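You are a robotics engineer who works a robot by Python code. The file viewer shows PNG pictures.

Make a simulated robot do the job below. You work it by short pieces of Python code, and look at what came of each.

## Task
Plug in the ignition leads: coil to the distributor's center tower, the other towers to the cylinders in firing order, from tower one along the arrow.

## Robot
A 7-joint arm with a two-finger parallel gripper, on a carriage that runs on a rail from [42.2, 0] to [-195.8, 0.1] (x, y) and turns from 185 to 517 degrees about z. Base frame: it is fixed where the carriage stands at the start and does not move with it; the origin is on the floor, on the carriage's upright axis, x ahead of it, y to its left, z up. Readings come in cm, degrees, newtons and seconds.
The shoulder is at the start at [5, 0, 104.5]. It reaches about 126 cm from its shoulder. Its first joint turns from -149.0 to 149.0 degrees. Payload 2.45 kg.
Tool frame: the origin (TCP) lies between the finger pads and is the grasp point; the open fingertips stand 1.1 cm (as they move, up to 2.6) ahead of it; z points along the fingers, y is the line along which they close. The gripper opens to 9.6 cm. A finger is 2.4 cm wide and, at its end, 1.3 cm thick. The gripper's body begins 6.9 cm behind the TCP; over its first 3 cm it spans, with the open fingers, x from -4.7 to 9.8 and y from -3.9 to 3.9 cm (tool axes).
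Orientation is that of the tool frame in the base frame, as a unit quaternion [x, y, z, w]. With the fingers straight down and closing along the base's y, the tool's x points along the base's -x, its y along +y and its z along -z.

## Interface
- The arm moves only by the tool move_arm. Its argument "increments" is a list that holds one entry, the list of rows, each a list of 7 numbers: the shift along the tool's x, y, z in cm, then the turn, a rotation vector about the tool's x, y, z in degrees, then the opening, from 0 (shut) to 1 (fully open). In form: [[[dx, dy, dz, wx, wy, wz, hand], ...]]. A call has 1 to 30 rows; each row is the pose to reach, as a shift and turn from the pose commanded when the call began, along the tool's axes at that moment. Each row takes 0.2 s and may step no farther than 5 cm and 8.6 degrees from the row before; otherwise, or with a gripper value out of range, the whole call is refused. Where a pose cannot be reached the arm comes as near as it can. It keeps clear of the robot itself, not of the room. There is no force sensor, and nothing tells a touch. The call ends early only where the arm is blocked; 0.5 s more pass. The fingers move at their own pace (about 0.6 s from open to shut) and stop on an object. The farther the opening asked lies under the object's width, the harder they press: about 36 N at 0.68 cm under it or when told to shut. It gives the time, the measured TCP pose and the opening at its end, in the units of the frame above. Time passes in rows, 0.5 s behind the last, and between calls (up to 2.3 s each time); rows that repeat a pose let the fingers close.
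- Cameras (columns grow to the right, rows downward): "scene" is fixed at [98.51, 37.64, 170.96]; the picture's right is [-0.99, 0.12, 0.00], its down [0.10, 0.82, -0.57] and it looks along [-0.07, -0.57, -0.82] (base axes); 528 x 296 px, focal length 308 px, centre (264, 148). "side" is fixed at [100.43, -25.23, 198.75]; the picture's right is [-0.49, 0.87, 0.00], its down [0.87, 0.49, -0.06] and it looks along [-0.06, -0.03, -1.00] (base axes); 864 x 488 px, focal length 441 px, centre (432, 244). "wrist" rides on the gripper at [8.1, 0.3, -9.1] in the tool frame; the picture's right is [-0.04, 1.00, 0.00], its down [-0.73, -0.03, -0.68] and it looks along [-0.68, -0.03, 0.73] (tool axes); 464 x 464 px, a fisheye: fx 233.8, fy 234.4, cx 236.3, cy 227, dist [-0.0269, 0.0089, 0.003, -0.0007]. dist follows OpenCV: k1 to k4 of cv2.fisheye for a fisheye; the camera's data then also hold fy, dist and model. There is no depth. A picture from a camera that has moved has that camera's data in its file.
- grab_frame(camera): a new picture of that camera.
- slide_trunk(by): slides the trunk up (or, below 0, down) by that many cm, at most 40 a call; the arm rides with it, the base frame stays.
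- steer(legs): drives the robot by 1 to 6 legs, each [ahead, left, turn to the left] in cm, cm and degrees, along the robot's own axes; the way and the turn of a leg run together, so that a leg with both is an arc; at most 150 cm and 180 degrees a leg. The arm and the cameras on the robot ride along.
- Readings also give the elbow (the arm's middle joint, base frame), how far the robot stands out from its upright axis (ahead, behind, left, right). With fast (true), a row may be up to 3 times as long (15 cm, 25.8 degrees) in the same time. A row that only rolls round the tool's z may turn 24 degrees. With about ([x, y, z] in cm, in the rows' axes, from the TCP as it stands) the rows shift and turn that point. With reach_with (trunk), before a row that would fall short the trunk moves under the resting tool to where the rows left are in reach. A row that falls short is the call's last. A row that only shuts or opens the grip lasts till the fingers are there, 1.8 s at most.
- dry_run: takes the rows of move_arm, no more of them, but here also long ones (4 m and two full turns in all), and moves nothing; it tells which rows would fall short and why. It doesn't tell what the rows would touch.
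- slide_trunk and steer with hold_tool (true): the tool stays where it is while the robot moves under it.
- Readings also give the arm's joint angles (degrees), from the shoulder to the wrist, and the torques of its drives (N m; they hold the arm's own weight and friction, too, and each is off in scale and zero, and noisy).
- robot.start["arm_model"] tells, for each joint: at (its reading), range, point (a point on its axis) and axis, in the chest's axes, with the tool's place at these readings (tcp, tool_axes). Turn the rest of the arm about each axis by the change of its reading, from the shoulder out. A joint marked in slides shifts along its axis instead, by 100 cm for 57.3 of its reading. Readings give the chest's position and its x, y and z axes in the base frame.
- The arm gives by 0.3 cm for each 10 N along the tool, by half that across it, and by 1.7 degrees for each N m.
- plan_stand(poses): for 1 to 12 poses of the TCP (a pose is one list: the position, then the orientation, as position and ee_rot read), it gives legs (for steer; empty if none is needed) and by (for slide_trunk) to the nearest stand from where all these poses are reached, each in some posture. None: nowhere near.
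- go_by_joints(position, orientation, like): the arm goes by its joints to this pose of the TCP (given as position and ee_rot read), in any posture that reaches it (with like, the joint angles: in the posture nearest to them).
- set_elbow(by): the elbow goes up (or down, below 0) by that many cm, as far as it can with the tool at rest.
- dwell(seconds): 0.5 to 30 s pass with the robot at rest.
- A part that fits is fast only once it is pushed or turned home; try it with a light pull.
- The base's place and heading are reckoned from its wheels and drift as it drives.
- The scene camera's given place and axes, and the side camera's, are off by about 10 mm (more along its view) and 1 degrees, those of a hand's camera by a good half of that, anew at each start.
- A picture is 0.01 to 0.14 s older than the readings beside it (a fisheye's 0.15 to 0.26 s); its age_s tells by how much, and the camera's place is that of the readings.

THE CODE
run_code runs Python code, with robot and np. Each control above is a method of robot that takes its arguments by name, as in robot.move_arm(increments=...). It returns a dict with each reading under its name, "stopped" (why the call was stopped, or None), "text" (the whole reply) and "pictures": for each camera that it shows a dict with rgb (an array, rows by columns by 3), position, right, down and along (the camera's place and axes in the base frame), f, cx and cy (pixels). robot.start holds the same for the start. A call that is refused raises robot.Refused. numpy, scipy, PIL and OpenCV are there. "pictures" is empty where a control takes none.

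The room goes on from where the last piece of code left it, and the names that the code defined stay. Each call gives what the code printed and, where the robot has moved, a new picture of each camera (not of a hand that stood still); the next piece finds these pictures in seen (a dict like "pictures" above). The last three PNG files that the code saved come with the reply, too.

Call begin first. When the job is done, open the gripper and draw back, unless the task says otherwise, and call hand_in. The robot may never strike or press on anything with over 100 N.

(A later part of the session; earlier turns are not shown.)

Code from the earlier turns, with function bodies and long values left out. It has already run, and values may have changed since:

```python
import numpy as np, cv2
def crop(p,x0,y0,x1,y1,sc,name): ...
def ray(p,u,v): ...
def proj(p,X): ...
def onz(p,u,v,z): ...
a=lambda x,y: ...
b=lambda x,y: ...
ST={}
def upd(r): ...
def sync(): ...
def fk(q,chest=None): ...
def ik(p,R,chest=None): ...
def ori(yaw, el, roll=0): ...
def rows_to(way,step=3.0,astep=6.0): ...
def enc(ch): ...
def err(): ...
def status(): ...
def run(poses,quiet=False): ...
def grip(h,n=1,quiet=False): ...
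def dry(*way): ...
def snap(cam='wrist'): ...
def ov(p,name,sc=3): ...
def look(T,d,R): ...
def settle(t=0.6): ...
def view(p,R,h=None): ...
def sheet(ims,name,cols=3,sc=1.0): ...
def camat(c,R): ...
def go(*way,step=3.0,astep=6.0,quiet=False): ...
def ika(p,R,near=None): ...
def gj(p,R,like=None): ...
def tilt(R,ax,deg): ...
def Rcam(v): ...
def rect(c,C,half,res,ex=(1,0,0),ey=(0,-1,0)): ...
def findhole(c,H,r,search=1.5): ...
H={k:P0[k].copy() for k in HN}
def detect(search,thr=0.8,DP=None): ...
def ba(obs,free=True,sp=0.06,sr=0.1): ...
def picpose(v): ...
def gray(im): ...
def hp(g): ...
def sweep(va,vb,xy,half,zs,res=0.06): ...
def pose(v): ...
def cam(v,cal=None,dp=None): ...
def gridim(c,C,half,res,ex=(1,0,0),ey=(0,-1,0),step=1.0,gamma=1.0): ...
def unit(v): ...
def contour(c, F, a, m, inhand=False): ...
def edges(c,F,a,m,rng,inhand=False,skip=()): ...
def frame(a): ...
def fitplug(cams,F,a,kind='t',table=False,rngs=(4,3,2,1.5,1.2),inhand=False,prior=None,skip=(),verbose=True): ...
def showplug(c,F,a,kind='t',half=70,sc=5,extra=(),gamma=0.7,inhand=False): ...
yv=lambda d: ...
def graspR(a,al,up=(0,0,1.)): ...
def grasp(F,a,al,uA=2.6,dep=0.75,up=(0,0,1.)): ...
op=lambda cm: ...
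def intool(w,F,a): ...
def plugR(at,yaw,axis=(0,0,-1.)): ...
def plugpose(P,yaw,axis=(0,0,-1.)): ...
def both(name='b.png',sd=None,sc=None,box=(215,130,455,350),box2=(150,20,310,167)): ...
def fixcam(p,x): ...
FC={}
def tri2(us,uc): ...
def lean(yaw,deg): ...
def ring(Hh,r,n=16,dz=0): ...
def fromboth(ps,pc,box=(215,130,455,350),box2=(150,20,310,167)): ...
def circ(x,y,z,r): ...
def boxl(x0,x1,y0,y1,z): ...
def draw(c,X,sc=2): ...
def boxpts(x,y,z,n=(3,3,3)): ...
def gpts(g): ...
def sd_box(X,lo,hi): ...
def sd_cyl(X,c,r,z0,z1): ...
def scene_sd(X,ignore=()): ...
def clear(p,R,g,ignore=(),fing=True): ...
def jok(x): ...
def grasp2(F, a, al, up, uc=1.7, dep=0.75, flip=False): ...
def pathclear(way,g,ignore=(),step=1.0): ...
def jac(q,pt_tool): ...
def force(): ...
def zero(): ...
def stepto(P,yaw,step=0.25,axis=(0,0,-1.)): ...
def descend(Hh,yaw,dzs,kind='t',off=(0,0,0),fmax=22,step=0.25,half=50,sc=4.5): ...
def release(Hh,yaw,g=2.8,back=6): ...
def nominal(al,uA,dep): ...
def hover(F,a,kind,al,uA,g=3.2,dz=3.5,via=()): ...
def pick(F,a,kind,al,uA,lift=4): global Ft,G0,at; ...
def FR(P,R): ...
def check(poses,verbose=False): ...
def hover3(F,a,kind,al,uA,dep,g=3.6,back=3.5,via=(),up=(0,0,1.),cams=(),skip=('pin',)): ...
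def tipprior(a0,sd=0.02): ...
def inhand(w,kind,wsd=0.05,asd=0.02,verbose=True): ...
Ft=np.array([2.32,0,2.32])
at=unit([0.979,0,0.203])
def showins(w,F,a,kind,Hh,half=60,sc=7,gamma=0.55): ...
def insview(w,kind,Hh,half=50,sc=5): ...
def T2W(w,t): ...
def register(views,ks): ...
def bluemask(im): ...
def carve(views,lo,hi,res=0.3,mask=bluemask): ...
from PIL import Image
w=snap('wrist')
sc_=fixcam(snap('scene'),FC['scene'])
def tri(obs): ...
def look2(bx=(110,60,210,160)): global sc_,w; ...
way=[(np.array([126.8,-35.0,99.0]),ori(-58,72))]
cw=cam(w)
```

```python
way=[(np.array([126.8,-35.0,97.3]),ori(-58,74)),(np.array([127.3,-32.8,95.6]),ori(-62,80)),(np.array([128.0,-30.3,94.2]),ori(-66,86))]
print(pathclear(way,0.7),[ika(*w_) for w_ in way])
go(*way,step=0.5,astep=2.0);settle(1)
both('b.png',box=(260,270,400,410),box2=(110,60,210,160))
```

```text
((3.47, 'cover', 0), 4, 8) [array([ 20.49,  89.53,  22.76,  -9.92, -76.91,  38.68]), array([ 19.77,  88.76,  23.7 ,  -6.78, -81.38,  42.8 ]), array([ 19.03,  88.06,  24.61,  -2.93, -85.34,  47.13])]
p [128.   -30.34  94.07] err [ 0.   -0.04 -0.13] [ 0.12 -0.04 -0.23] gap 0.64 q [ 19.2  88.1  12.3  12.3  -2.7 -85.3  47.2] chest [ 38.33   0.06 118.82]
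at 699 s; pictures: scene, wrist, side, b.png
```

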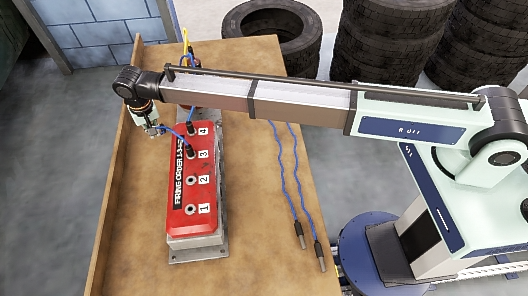

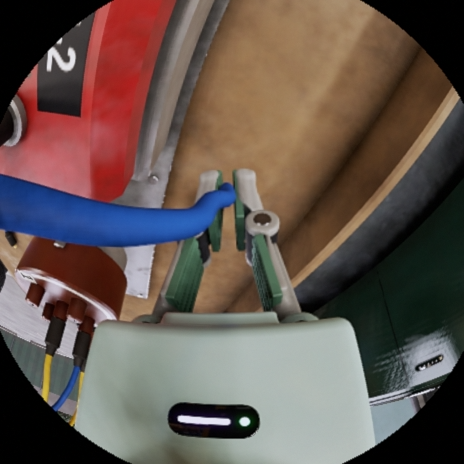

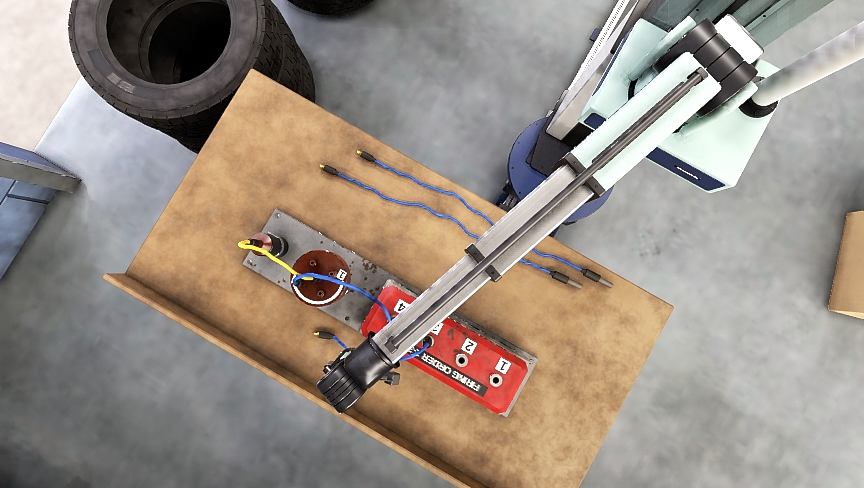

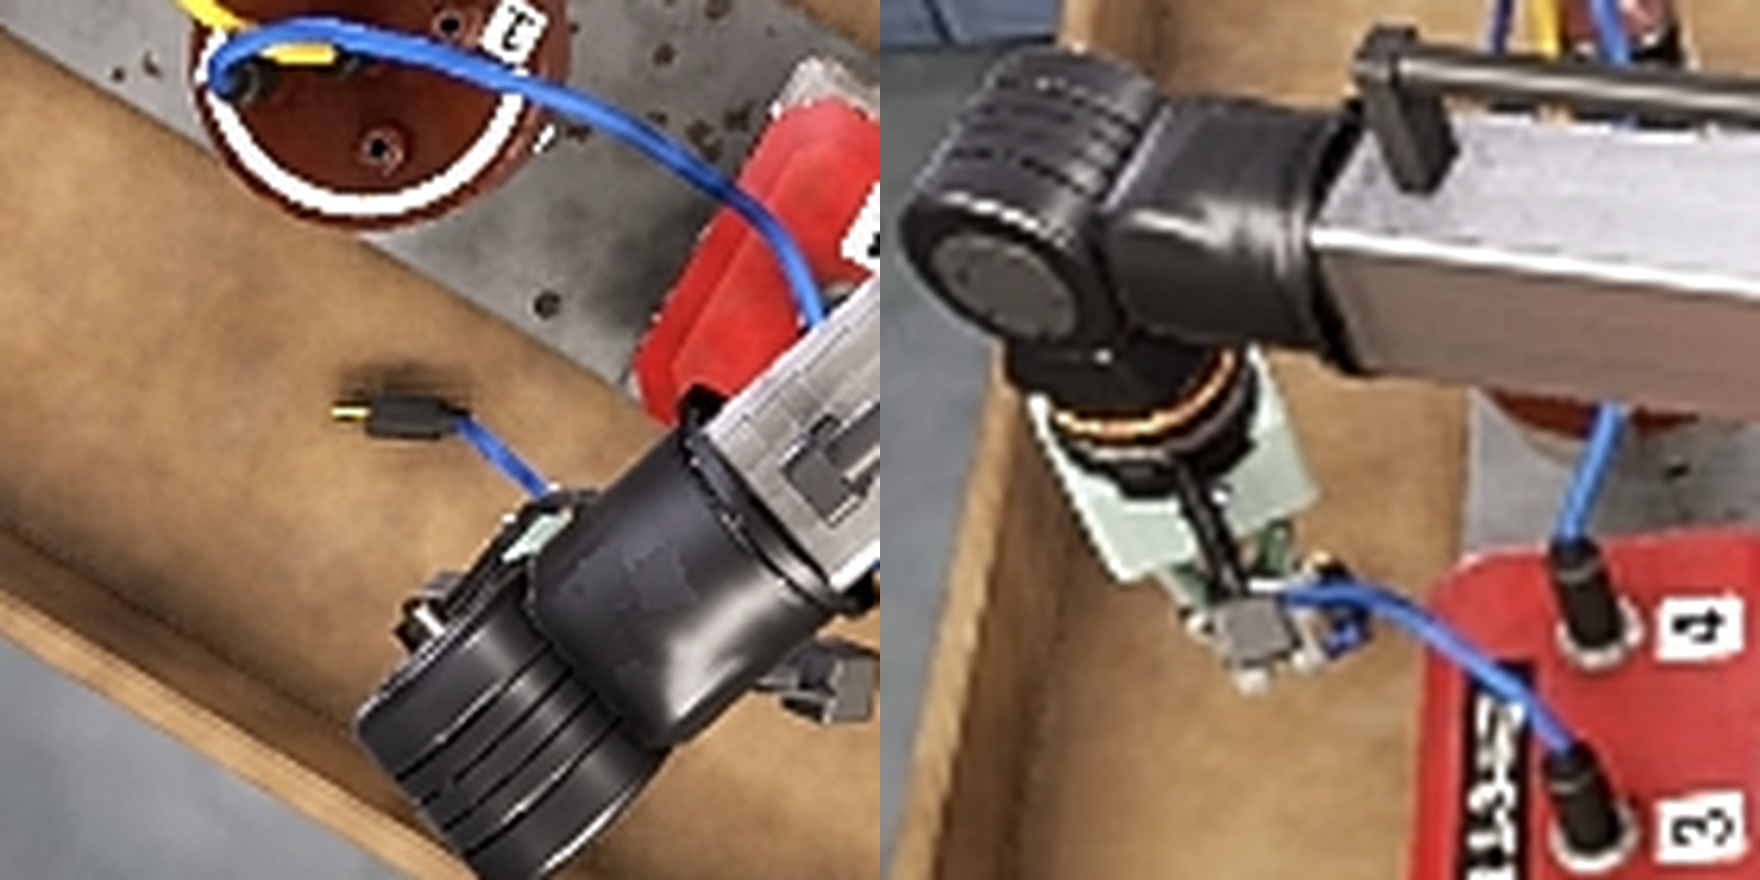

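```python
grip(op(1.3),2,quiet=True);grip(op(2.4),2,quiet=True);settle(1)
sd1=snap('side')
go((ST['cp']+[0.3,0,5],None),step=0.7,quiet=True)
go((ST['cp']+[0.5,-1,9],None),step=1.2);settle(2)
both('b.png',box=(260,270,400,410),box2=(110,60,210,160))
```

```text
p [128.88 -31.3  108.24] err [0.08 0.   0.04] [ 0.12 -0.04 -0.23] gap 2.4 q [ 19.6  97.   12.7  12.7  -2.7 -94.2  46.4] chest [ 38.33   0.07 118.82]
at 712 s; pictures: scene, wrist, side, b.png
```

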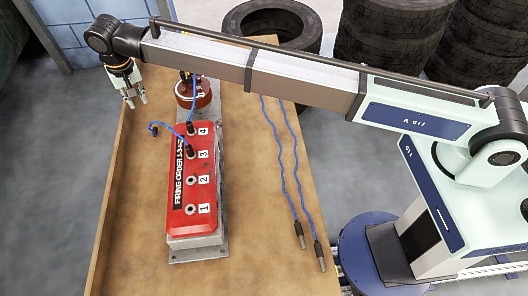

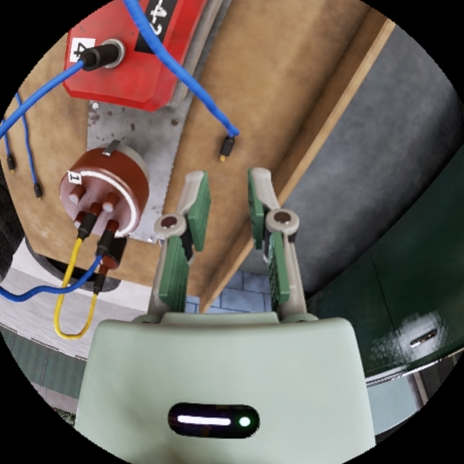

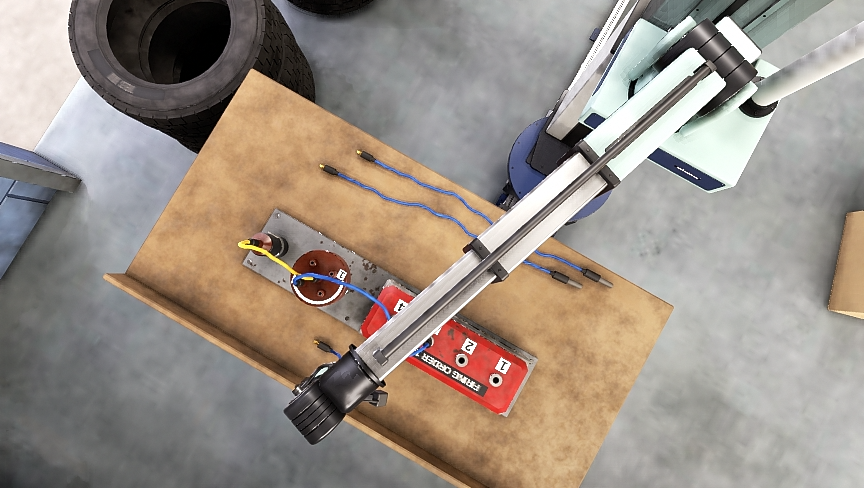

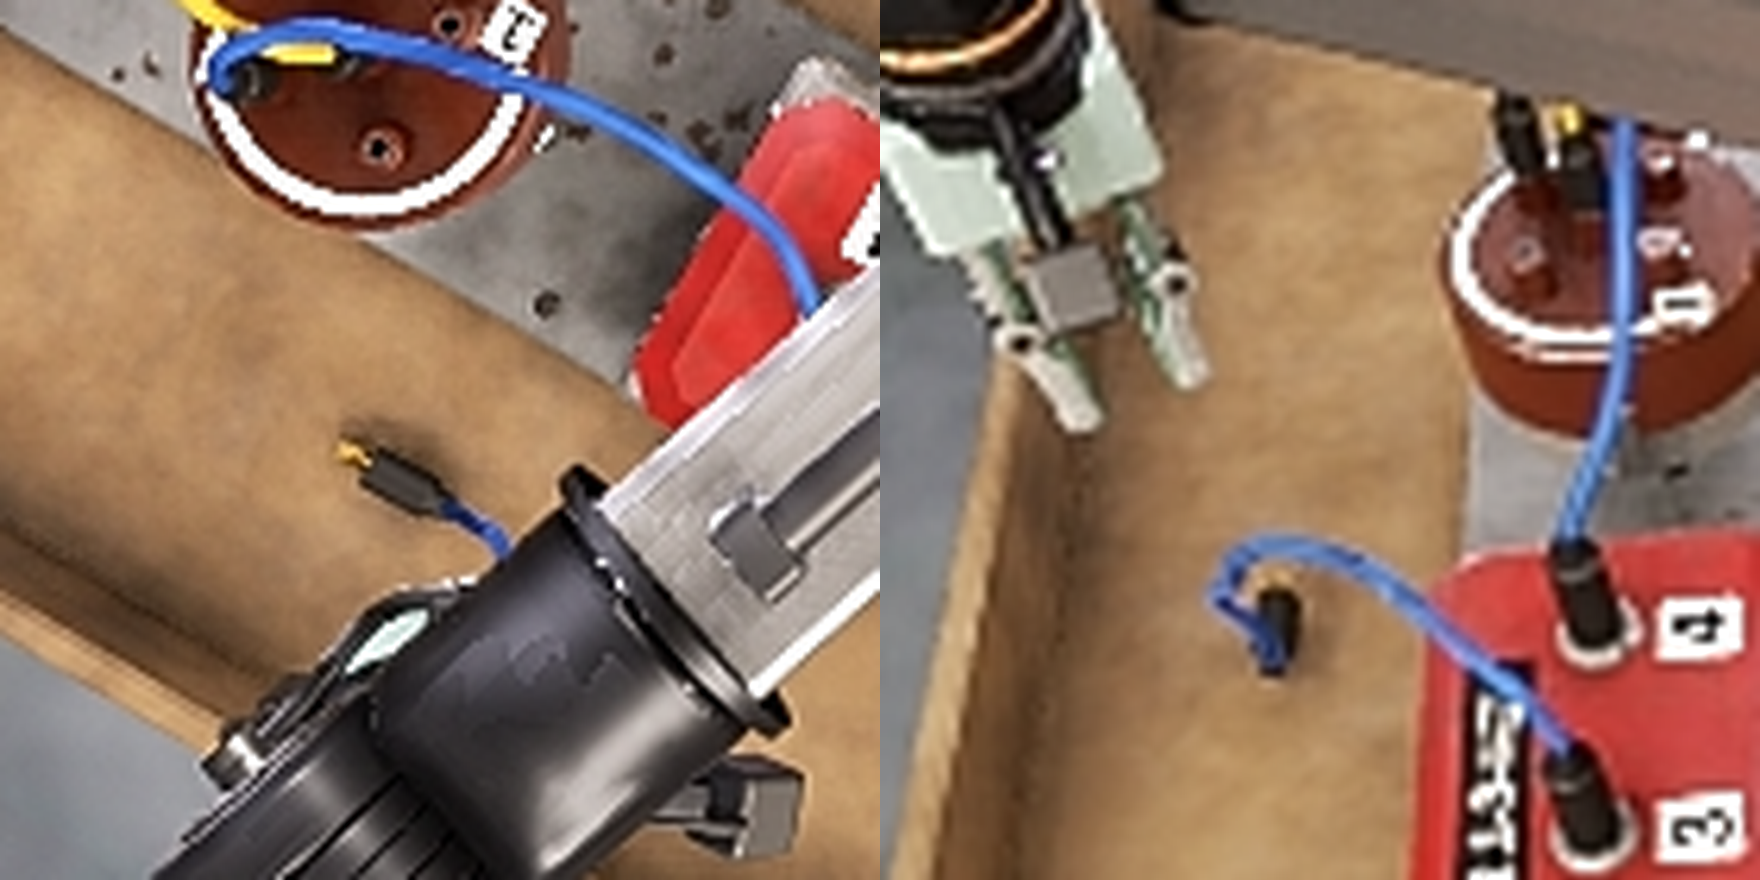

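```python
print([(j.get('range')) for j in robot.start['arm_model']['joints']] if isinstance(robot.start['arm_model'],dict) and 'joints' in robot.start['arm_model'] else robot.start['arm_model'])
v1=snap();c1=cam(v1)
sdv=fixcam(snap('side'),FC['side']);scv=fixcam(snap('scene'),FC['scene'])
F0=onz(sdv,260+368/6.286,270+463/6.286,82.9);print(F0)
F,a=fitplug([c1],F0,yv(-90),'t',table=True,skip=('pin','rear','taper'))
way=[(np.array([130.5,-34,111.0]),ori(-20,88)),(np.array([131,-38,110.0]),ori(30,88))]
print(pathclear(way,2.4),[ika(*w_) for w_ in way])
go(*way,step=2,astep=7);settle(1);v2=snap();c2=cam(v2)
F,a=fitplug([c1,c2],F,a,'t',table=True,skip=('pin','rear','taper'))
sheet([showplug(c1,F,a,'t',half=50,sc=7),showplug(c2,F,a,'t',half=50,sc=7)],'a.png',2)
```

```text
{'at': [40.85, 111.3, 7.38, 10.69, 0.0, -111.3, -40.85], 'range': [[-147.0, 147.0], [38.0, 138.0], [0.0, 17.0], [0.0, 17.0], [-164.0, 164.0], [-115.0, 115.0], [-172.0, 172.0]], 'point': [[5.0, 0.0, -13.0], [5.0, 0.0, 0.0], [38.04, -28.57, 17.03], [52.6, -41.16, 24.54], [52.6, -41.16, 24.54], [59.64, -47.26, 28.17], [59.64, -47.26, 21.67]], 'axis': [[0.0, 0.0, -1.0], [-0.6541, -0.7564, 0.0], [0.7047, -0.6094, 0.3633], [0.7047, -0.6094, 0.3633], [0.7047, -0.6094, 0.3633], [-0.6542, -0.7564, 0.0], [0.0, -0.0001, -1.0]], 'slides': [False, False, True, True, False, False, False], 'tcp': [59.64, -47.26, 6.51], 'tool_axes': [[-1.0, 0.0001, 0.0], [0.0001, 1.0, -0.0001], [0.0, -0.0001, -1.0]]}
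[131.5  -41.24  82.9 ]
F [131.5  -41.18  82.89] a [0.006, -1.0, 0.0] yaw -89.7 pitch 0.0 {'boot': (20, 0.0), 'front': (11, -0.016), 'tip': (3, 0.017)}
((12.01, 'c4P', 0), 0, 25) [array([ 21.36,  98.47,  27.42,   0.05, -96.48,  -1.36]), array([ 23.84,  97.68,  28.64,   1.63, -96.5 , -53.65])]
p [131.22 -38.   109.97] err [ 0.22  0.   -0.03] [0.17 0.03 0.16] gap 2.4 q [ 23.9  97.7  14.3  14.3   1.7 -96.7 -53.7] chest [ 38.34   0.07 118.82]
F [131.5  -41.18  82.89] a [0.007, -1.0, 0.0] yaw -89.6 pitch 0.0 {'boot': (40, 0.016), 'front': (18, 0.0), 'tip': (6, -0.009), 'pinbase': (3, 0.016)}
at 716 s; pictures: scene, wrist, side, a.png
```

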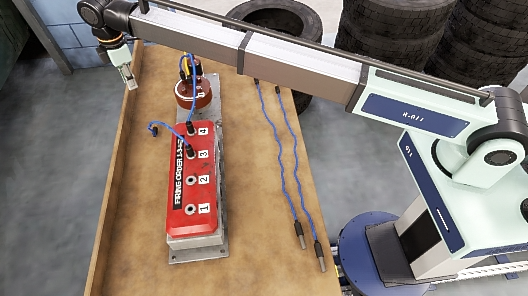

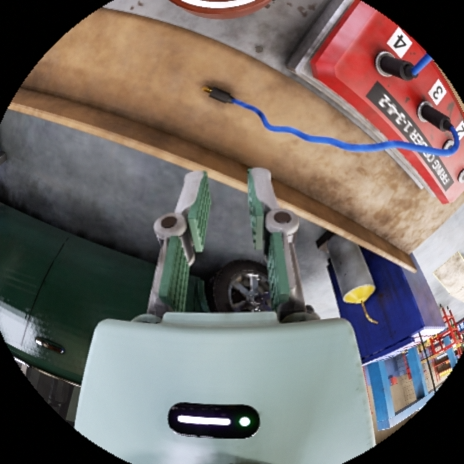

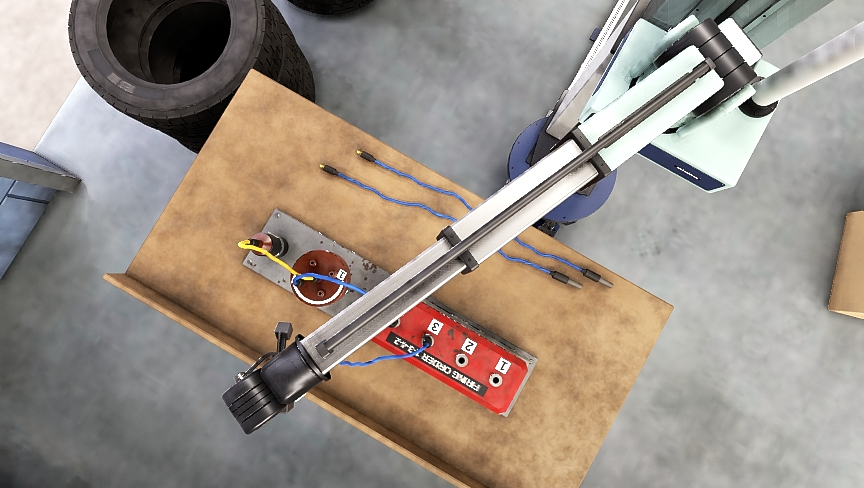

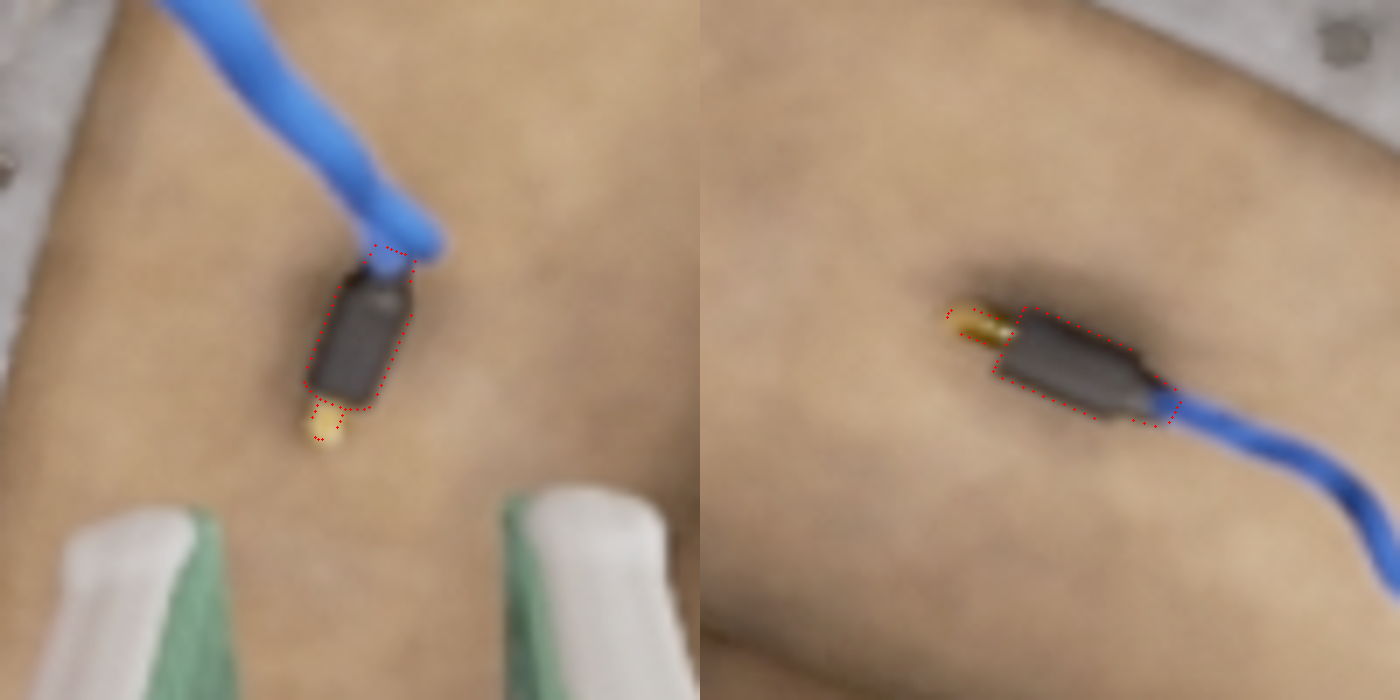

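```python
scv=fixcam(seen['scene'],FC['scene'])
V=carve([c1,c2,scv],(118,-42,82),(137,-18,110),0.25)
print(len(V))
d3=np.linalg.norm(V-(F-4*a),axis=1)
CL=np.array([np.median(V[(d3>r)&(d3<r+1)],0) for r in np.arange(0,26,1.) if ((d3>r)&(d3<r+1)).sum()>3]);print(CL.round(1))
def cabclear(p,R,g,C):
    G=gpts(g);X=G[:,:3]@R.T+p
    D=np.linalg.norm(X[:,None]-C[None],axis=2)-G[:,3][:,None]-0.35
    return {int(k):round(float(D[G[:,4]==k].min()),1) for k in np.unique(G[:,4])}
CLd=np.vstack([np.linspace(CL[i],CL[i+1],3) for i in range(len(CL)-1)])
for al in (60,65,70,75,80):
    gp,gR=grasp(F,a,al,2.4,0.74)
    print(al,clear(gp,gR,4),cabclear(gp,gR,4,CLd),ika(gp,gR))
```

```text
635
[[131.  -36.5  85.5]
 [130.8 -36.   86.1]
 [130.5 -35.5  87. ]
 [130.2 -34.8  87.8]
 [130.  -34.2  88.5]
 [130.  -34.   89.5]
 [130.  -33.8  90.5]
 [130.2 -33.5  91.5]
 [130.2 -33.   92.5]
 [130.  -32.8  93.5]
 [129.5 -32.6  94.2]
 [129.2 -32.2  95. ]
 [128.8 -31.5  95.9]
 [128.5 -30.8  96.8]
 [128.  -30.2  97.5]
 [127.5 -30.   98.2]
 [127.  -29.5  99. ]
 [126.5 -28.8  99.8]
 [126.  -28.2 100.5]
 [125.2 -27.8 101.2]
 [124.5 -27.  101.8]
 [123.5 -26.2 102. ]
 [122.5 -25.5 102.5]
 [121.8 -24.8 103. ]]
60 (-0.58, 'c4P', 5) {0: 1.0, 1: 0.2, 2: -0.7, 3: -1.7, 4: 2.6} [  17.49   80.74   27.25  -29.82  -73.08 -100.99]
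65 (-0.74, 'c4P', 5) {0: 1.2, 1: 0.9, 2: -0.5, 3: -1.2, 4: 3.8} [  18.62   81.33   27.52  -24.53  -74.17 -103.74]
70 (-0.48, 'c4P', 5) {0: 1.5, 1: 1.6, 2: -0.2, 3: -0.4, 4: 4.9} [  19.78   81.82   27.84  -19.36  -75.49 -106.34]
75 (-0.17, 'c4P', 5) {0: 1.7, 1: 2.4, 2: -0.3, 3: 0.7, 4: 6.2} [  20.95   82.2    28.21  -14.32  -77.03 -108.76]
80 (0.23, 'table', 0) {0: 1.9, 1: 2.8, 2: 0.1, 3: 1.8, 4: 7.3} [  22.12   82.47   28.62   -9.41  -78.76 -110.99]
at 716 s; pictures: none, as the robot has not moved
```

```python
print(ST['r']['trunk travel left (down, up)'])
def insopt(al,yaw,Hh,uA=2.4,g=2.3,dz=0,ign=()):
    global Ft,at
    Fo,ao=np.zeros(3),np.array([1.,0,0]);gp,gR=grasp(Fo,ao,al,uA,0.74)
    f_,a_=gR.T@(Fo-gp),gR.T@ao
    R=plugR(a_,yaw);p=Hh+[0,0,dz]-R@f_
    G=gpts(g);X=G[:,:3]@R.T+p;out={}
    for k,d in scene_sd(X,ign).items():
        d=d-G[:,3]
        for part in range(5):
            m=d[G[:,4]==part].min()
            if part not in out or m<out[part][0]: out[part]=(round(float(m),1),k)
    wc=p-21.66*R[:,2];sh=ST['chest']+[5,0,0];t=(115.2-wc[0])/(sh[0]-wc[0])
    return out,wc.round(1),(wc+t*(sh-wc)).round(1),ika(p,R,near=np.array([-60,-100,90])).round(0)
for al in (60,70,78):
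    for yaw in (-105,-115,-125,-135):
        print(al,yaw,*insopt(al,yaw,H['TB']))
```

```text
[-69.2, 1.8]
60 -105 {0: (0.4, 'TB'), 1: (4.5, 'TB'), 2: (3.9, 'c4P'), 3: (4.5, 'c4P'), 4: (1.9, 'cover')} [123.2 -24.3 111.5] [115.2 -21.9 112.2] [ 17.  85.  22. -60. -86.  93.]
60 -115 {0: (0.4, 'TB'), 1: (4.5, 'TB'), 2: (5.8, 'c4P'), 3: (6.5, 'c4P'), 4: (3.1, 'cover')} [126.6 -25.6 111.5] [115.2 -22.1 112.5] [ 17.  85.  24. -59. -94.  98.]
60 -125 {0: (0.4, 'TB'), 1: (4.5, 'TB'), 2: (7.6, 'cover'), 3: (8.6, 'c4P'), 4: (4.9, 'cover')} [129.7 -27.4 111.5] [115.2 -22.8 112.7] [  18.   85.   26.  -58. -103.  103.]
60 -135 {0: (0.4, 'TB'), 1: (4.5, 'TB'), 2: (7.7, 'cover'), 3: (10.0, 'cover'), 4: (6.8, 'cover')} [132.5 -29.7 111.5] [115.2 -24.  112.9] [  18.   86.   28.  -56. -110.  108.]
70 -105 {0: (0.2, 'TB'), 1: (3.8, 'cap'), 2: (3.0, 'c4P'), 3: (3.1, 'c4P'), 4: (-0.9, 'cover')} [123.6 -22.8 107.6] [115.2 -20.4 108.8] [ 16.  82.  22. -70. -87.  97.]
70 -115 {0: (0.2, 'TB'), 1: (3.9, 'cap'), 2: (5.3, 'c4P'), 3: (5.5, 'c4P'), 4: (1.3, 'cover')} [127.3 -24.1 107.6] [115.2 -20.7 109.2] [ 16.  83.  24. -69. -96. 100.]
70 -125 {0: (0.2, 'TB'), 1: (4.0, 'cap'), 2: (5.7, 'cover'), 3: (7.0, 'cover'), 4: (3.5, 'cover')} [130.7 -26.1 107.6] [115.2 -21.5 109.6] [  17.   83.   26.  -67. -105.  103.]
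70 -135 {0: (0.2, 'TB'), 1: (4.0, 'cap'), 2: (5.9, 'cover'), 3: (7.9, 'cover'), 4: (5.6, 'cover')} [133.7 -28.6 107.6] [115.2 -22.8 109.9] [  18.   83.   28.  -65. -113.  107.]
78 -105 {0: (0.2, 'TB'), 1: (3.1, 'cap'), 2: (2.5, 'c4P'), 3: (2.5, 'c4P'), 4: (-1.6, 'cover')} [123.8 -22.1 104.3] [115.2 -19.7 105.8] [ 15.  80.  22. -78. -88. 100.]
78 -115 {0: (0.2, 'TB'), 1: (3.2, 'cap'), 2: (4.2, 'cover'), 3: (4.3, 'cover'), 4: (0.8, 'cover')} [127.6 -23.4 104.3] [115.2 -20.  106.4] [ 16.  81.  24. -77. -97. 101.]
78 -125 {0: (0.2, 'TB'), 1: (3.3, 'cap'), 2: (4.3, 'cover'), 3: (5.2, 'cover'), 4: (3.0, 'cover')} [131.1 -25.5 104.3] [115.2 -20.8 106.9] [  16.   81.   27.  -75. -106.  103.]
78 -135 {0: (0.2, 'TB'), 1: (3.4, 'cap'), 2: (4.6, 'cover'), 3: (6.3, 'cover'), 4: (4.7, 'eng')} [134.2 -28.1 104.3] [115.2 -22.2 107.3] [  17.   81.   29.  -72. -115.  106.]
at 716 s; pictures: none, as the robot has not moved
```

```python
gp,gR=grasp(F,a,88,2.3,0.74)
way=[(np.array([131.2,-42,110.0]),ori(60,89),op(4.2)),(gp+[0,-1,18],gR),(gp+[0,-0.5,8],gR),(gp+[0,0,3],gR)]
print(pathclear(way,4.2),[ika(*w_[:2]).round() for w_ in way],[cabclear(w_[0],w_[1],4.2,CLd) for w_ in way])
go(*way,step=1.5,astep=6);settle(1);v3=snap();c3=cam(v3)
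F,a=fitplug([c3],F,a,'t',table=True,skip=('pin','rear','taper'))
sheet([showplug(c3,F,a,'t',half=100,sc=4.5)],'a.png',1)
both('b.png',box=(260,270,440,450),box2=(110,60,230,180))
```

```text
((2.45, 'board', 1), 31, 33) [array([ 26.,  98.,  30.,   1., -97., -86.]), array([  25.,   93.,   29.,   -2.,  -92., -115.]), array([  24.,   87.,   29.,   -2.,  -87., -115.]), array([  24.,   84.,   29.,   -2.,  -84., -114.])] [{0: 12.8, 1: 15.6, 2: 19.1, 3: 22.5, 4: 26.3}, {0: 8.9, 1: 11.4, 2: 13.3, 3: 16.1, 4: 20.9}, {0: 4.8, 1: 6.4, 2: 6.3, 3: 8.9, 4: 14.1}, {0: 2.5, 1: 4.5, 2: 2.7, 3: 5.3, 4: 10.6}]
p [131.45 -40.04  87.9 ] err [-0.04 -0.05  0.11] [ 0.06 -0.15  0.09] gap 4.2 q [  24.1   84.5   14.5   14.5   -1.8  -83.6 -114.4] chest [ 38.33   0.07 118.82]
F [131.5  -41.18  82.89] a [0.018, -1.0, -0.0] yaw -89.0 pitch -0.0 {'boot': (20, -0.004), 'front': (8, -0.004), 'pinbase': (2, 0.072), 'tip': (3, 0.007)}
at 722 s; pictures: scene, wrist, side, a.png, b.png
```

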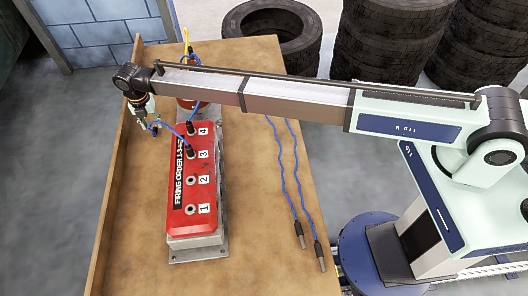

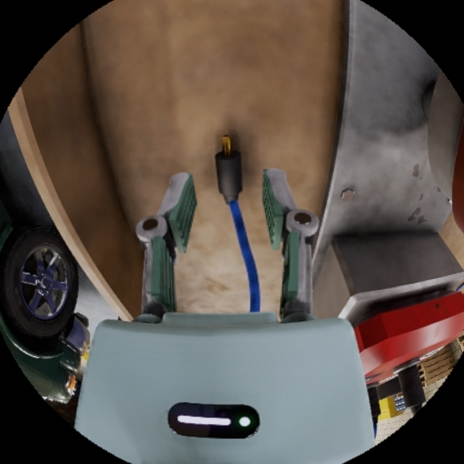

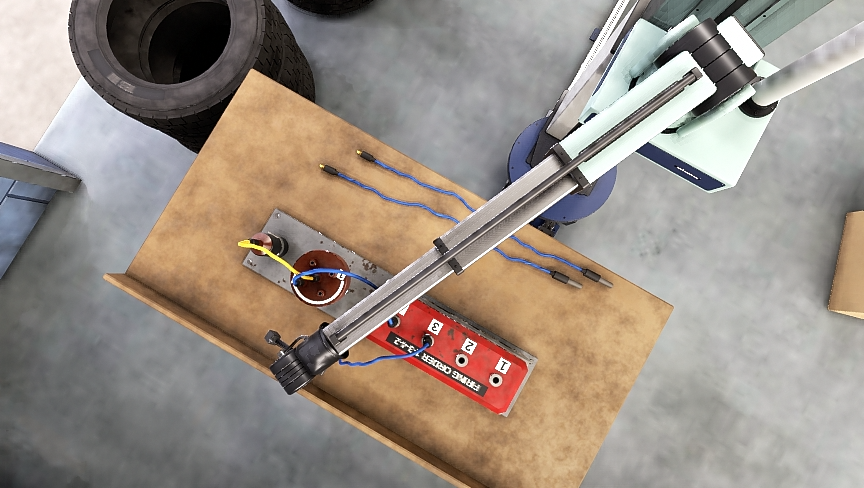

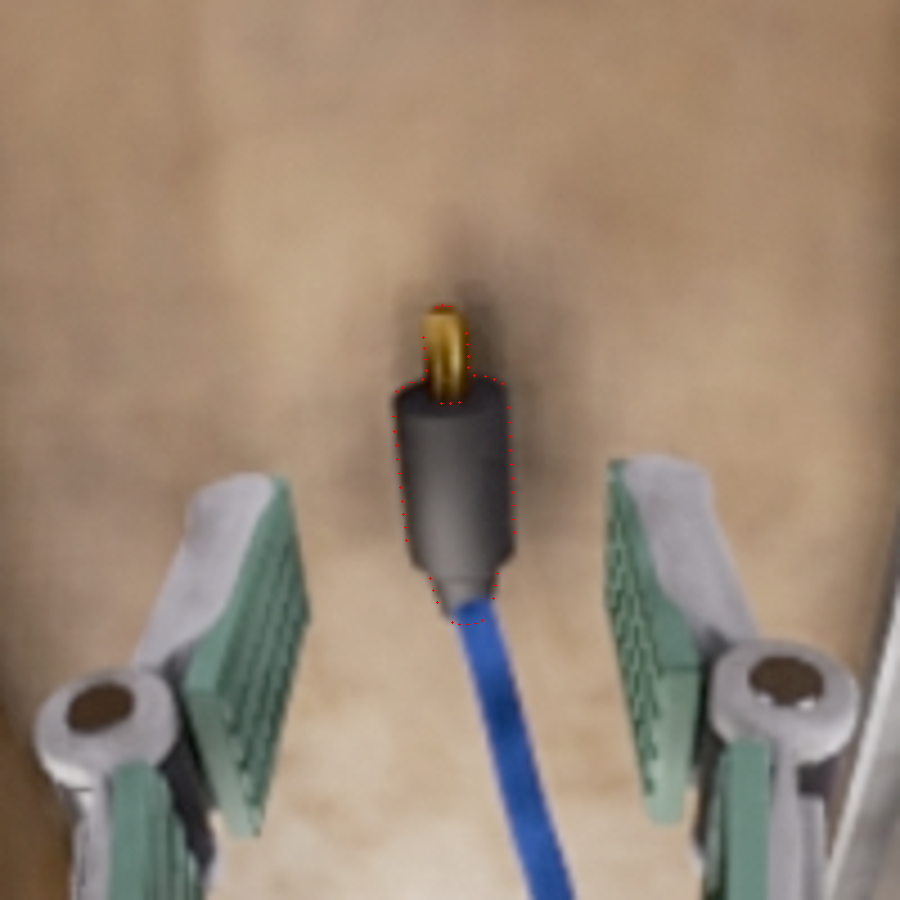

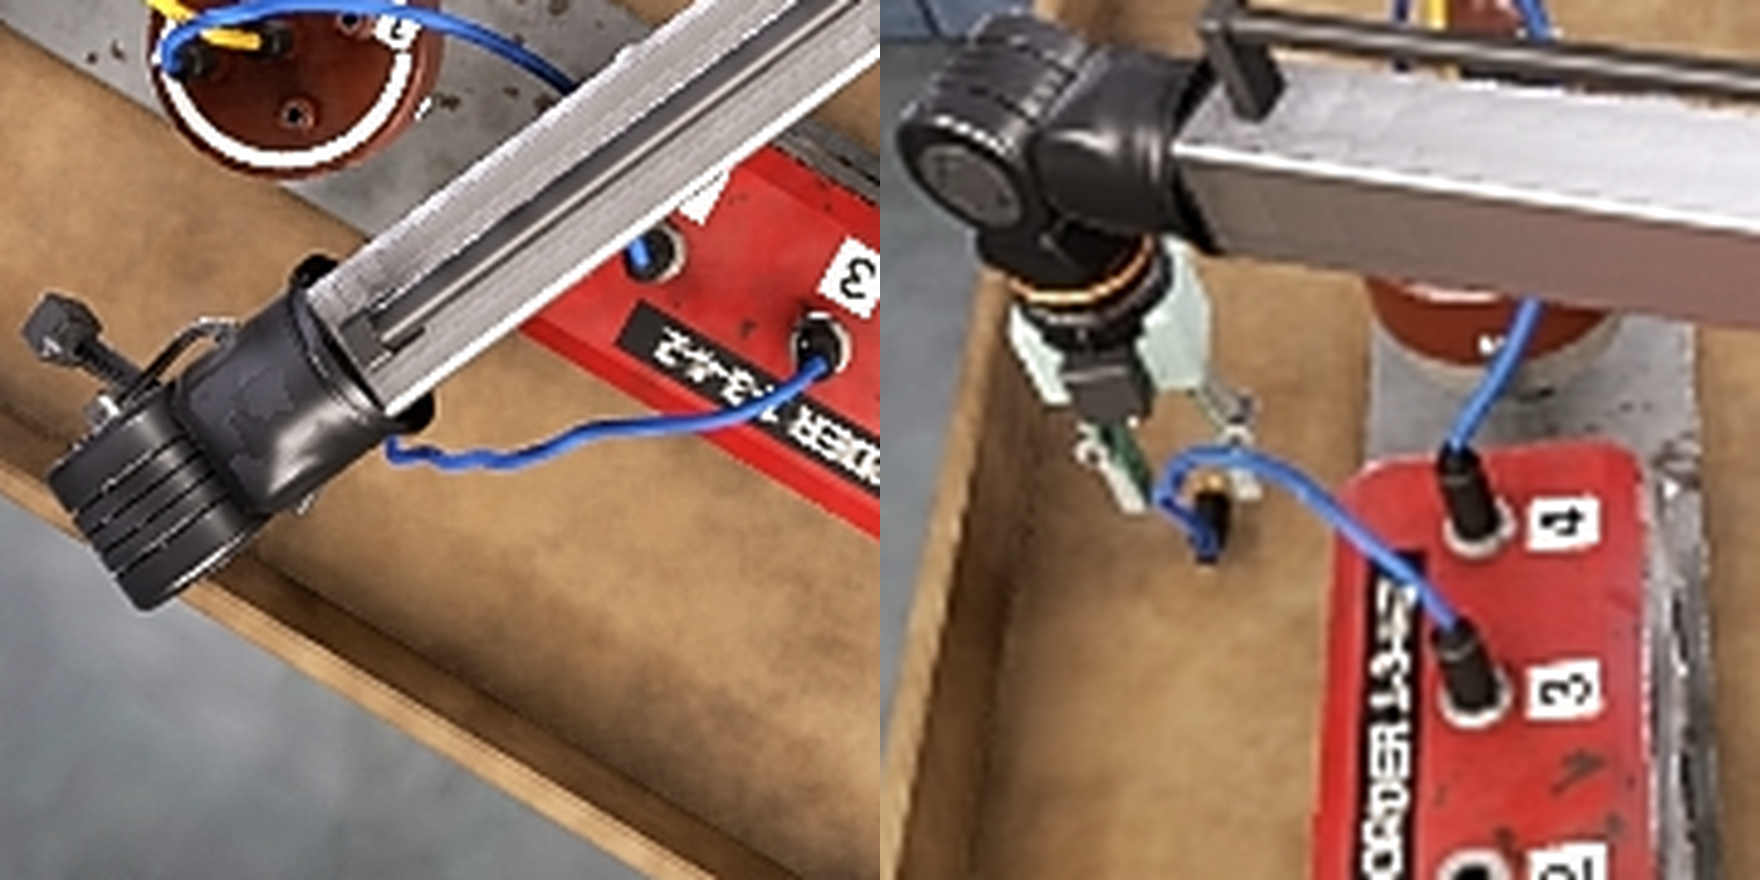

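```python
gp,gR=grasp(F,a,82,2.3,0.70)
go((gp+[0,0,0.6],gR),step=0.5,astep=2,quiet=True);go((gp,gR),step=0.3,quiet=True)
grip(op(2.3),2,quiet=True);settle();v4=snap();c4_=cam(v4)
F,a=fitplug([c4_],F,a,'t',table=True,skip=('pin','rear','taper'))
im1=showplug(c4_,F,a,'t',half=80,sc=4.5)
for al in (76,70):
    gp,gR=grasp(F,a,al,2.35,0.72);go((gp,gR),step=0.3,astep=1.5,quiet=True)
settle(1);v5=snap();c5=cam(v5)
F,a=fitplug([c5],F,a,'t',table=True,skip=('pin','rear','taper'))
sheet([im1,showplug(c5,F,a,'t',half=80,sc=4.5)],'a.png',2);status()
both('b.png',box=(260,270,440,450),box2=(110,60,230,180))
```

```text
F [131.55 -41.03  82.89] a [0.023, -1.0, -0.0] yaw -88.7 pitch -0.0 {'boot': (18, 0.0), 'pinbase': (2, 0.073), 'tip': (3, 0.0)}
F [131.15 -40.92  82.89] a [-0.155, -0.988, -0.0] yaw -98.9 pitch -0.0 {'boot': (14, 0.013), 'front': (2, -0.01), 'pinbase': (3, -0.012), 'tip': (3, 0.012)}
p [131.69 -39.    85.11] err [ 0.18 -0.08  0.09] [ 0.11  0.04 -0.15] gap 2.28 q [  19.8   81.9   13.9   13.9  -19.2  -75.4 -107.1] chest [ 38.33   0.07 118.82]
at 730 s; pictures: scene, wrist, side, a.png, b.png
```

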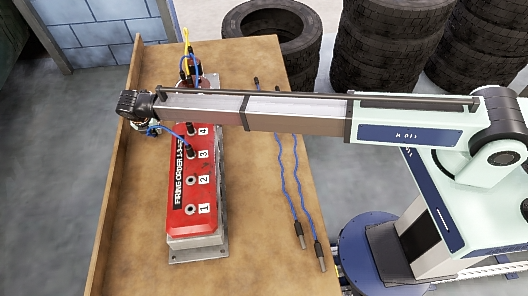

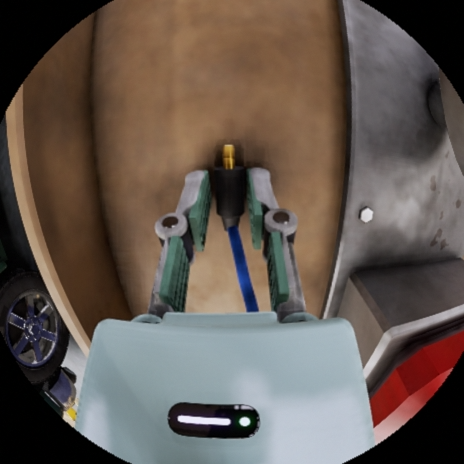

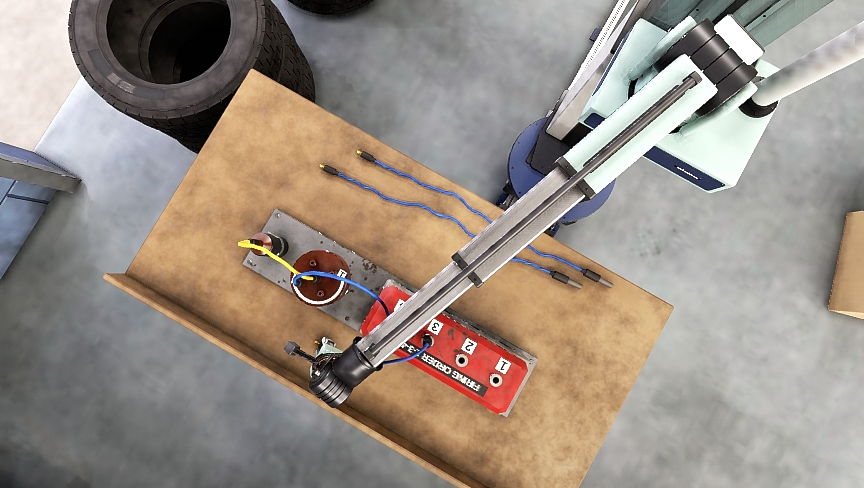

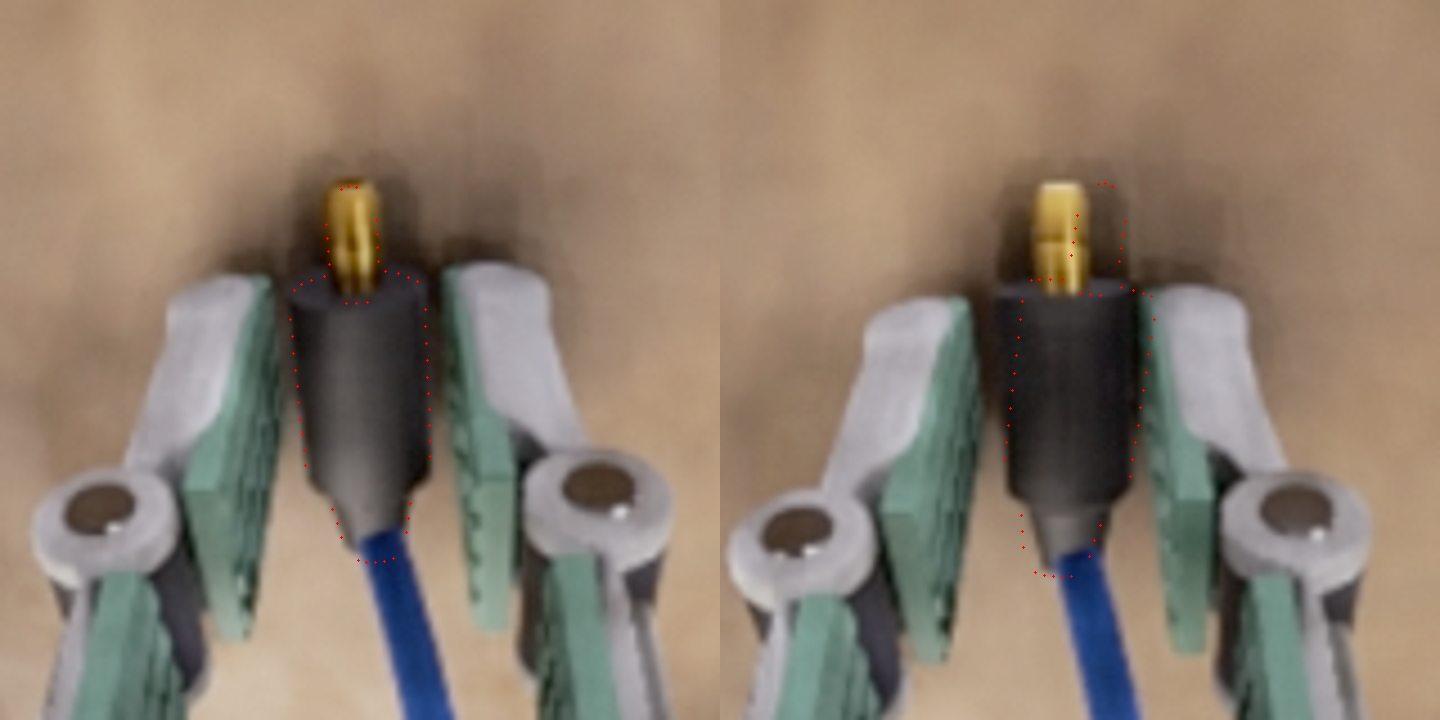

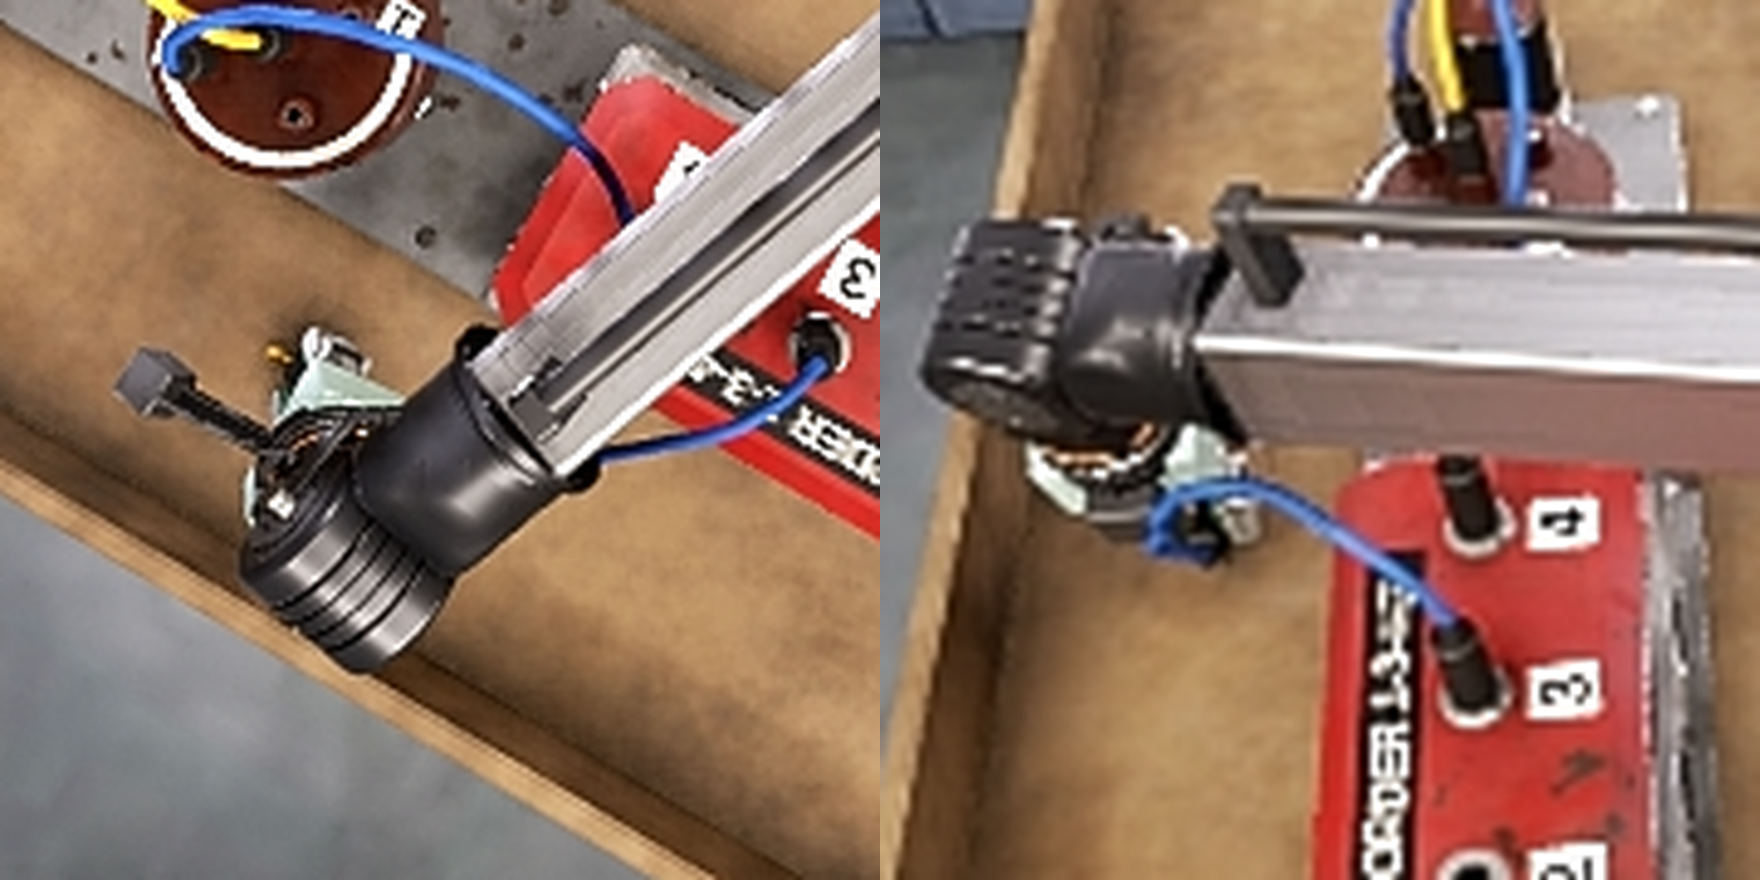

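```python
F,a=np.array([131.55,-41.0,82.89]),yv(-88.7)
F,a=fitplug([c5],F,a,'t',table=True,skip=('rear','taper'),rngs=(1.5,1.2,1.2))
gp,gR=grasp(F,a,66,2.45,0.74);go((gp,gR),step=0.3,astep=1.5,quiet=True);settle(0.7);w0=snap()
F0,a0=fitplug([cam(w0)],F,a,'t',table=True,skip=('taper',),rngs=(1.5,1.2,1.2))
grip(op(2.05),2,quiet=True);grip(op(1.3),2,quiet=True);grip(0,2,quiet=True);settle();G0=snap()
F1,a1=fitplug([cam(G0)],F0,a0,'t',table=True,skip=('taper',),rngs=(2,1.5,1.2))
f0,_=intool(w0,F0,a0);f1,at=intool(G0,F1,a1);print('in tool',f0,f1,at,'gap',ST['gap'])
Ft=(f0+f1)/2;Ft[1]=0;at[1]=0;at=unit(at)
go((gp+[0,0,4],gR),step=1,quiet=True);settle();w=snap();F2,a2=inhand(w,'t')
sheet([showplug(cam(w0),F0,a0,'t',half=70,sc=4.2),showplug(cam(G0),F1,a1,'t',half=70,sc=4.2),showplug(cam(w),T2W(w,Ft),w['pose'][1]@at,'t',half=70,sc=4.2)],'a.png',3)
```

```text
F [131.57 -40.94  82.89] a [0.02, -1.0, 0.0] yaw -88.8 pitch 0.0 {'boot': (9, -0.013), 'pin': (8, -0.039), 'front': (1, -0.081), 'pinbase': (3, 0.0), 'tip': (3, 0.0)}
F [131.5  -40.86  82.89] a [0.099, -0.995, 0.0] yaw -84.3 pitch 0.0 {'boot': (15, 0.012), 'pin': (4, -0.009), 'front': (5, 0.0), 'pinbase': (3, -0.03), 'rear': (2, -0.072), 'tip': (3, -0.055)}
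F [131.54 -40.76  82.89] a [0.177, -0.984, -0.0] yaw -79.8 pitch -0.0 {'boot': (10, 0.018), 'pin': (6, -0.033), 'front': (4, -0.013), 'pinbase': (3, 0.018), 'rear': (3, -0.044), 'tip': (3, -0.018)}
in tool [1.26 0.12 2.87] [1.22 0.07 2.77] [ 0.9  -0.16  0.4 ] gap 1.76
F [131.66 -40.75  86.69] a [0.033, -0.999, 0.004] yaw -88.1 pitch 0.2 {'boot': (20, -0.019), 'taper': (6, 0.006), 'front': (8, 0.006), 'pinbase': (3, 0.0), 'rear': (1, 0.006), 'tip': (3, -0.006)}
in tool [ 1.08 -0.03  3.03] [0.915, -0.014, 0.404] was [1.24 0.   2.82] [0.913, 0.0, 0.408]
at 737 s; pictures: scene, wrist, side, a.png
```

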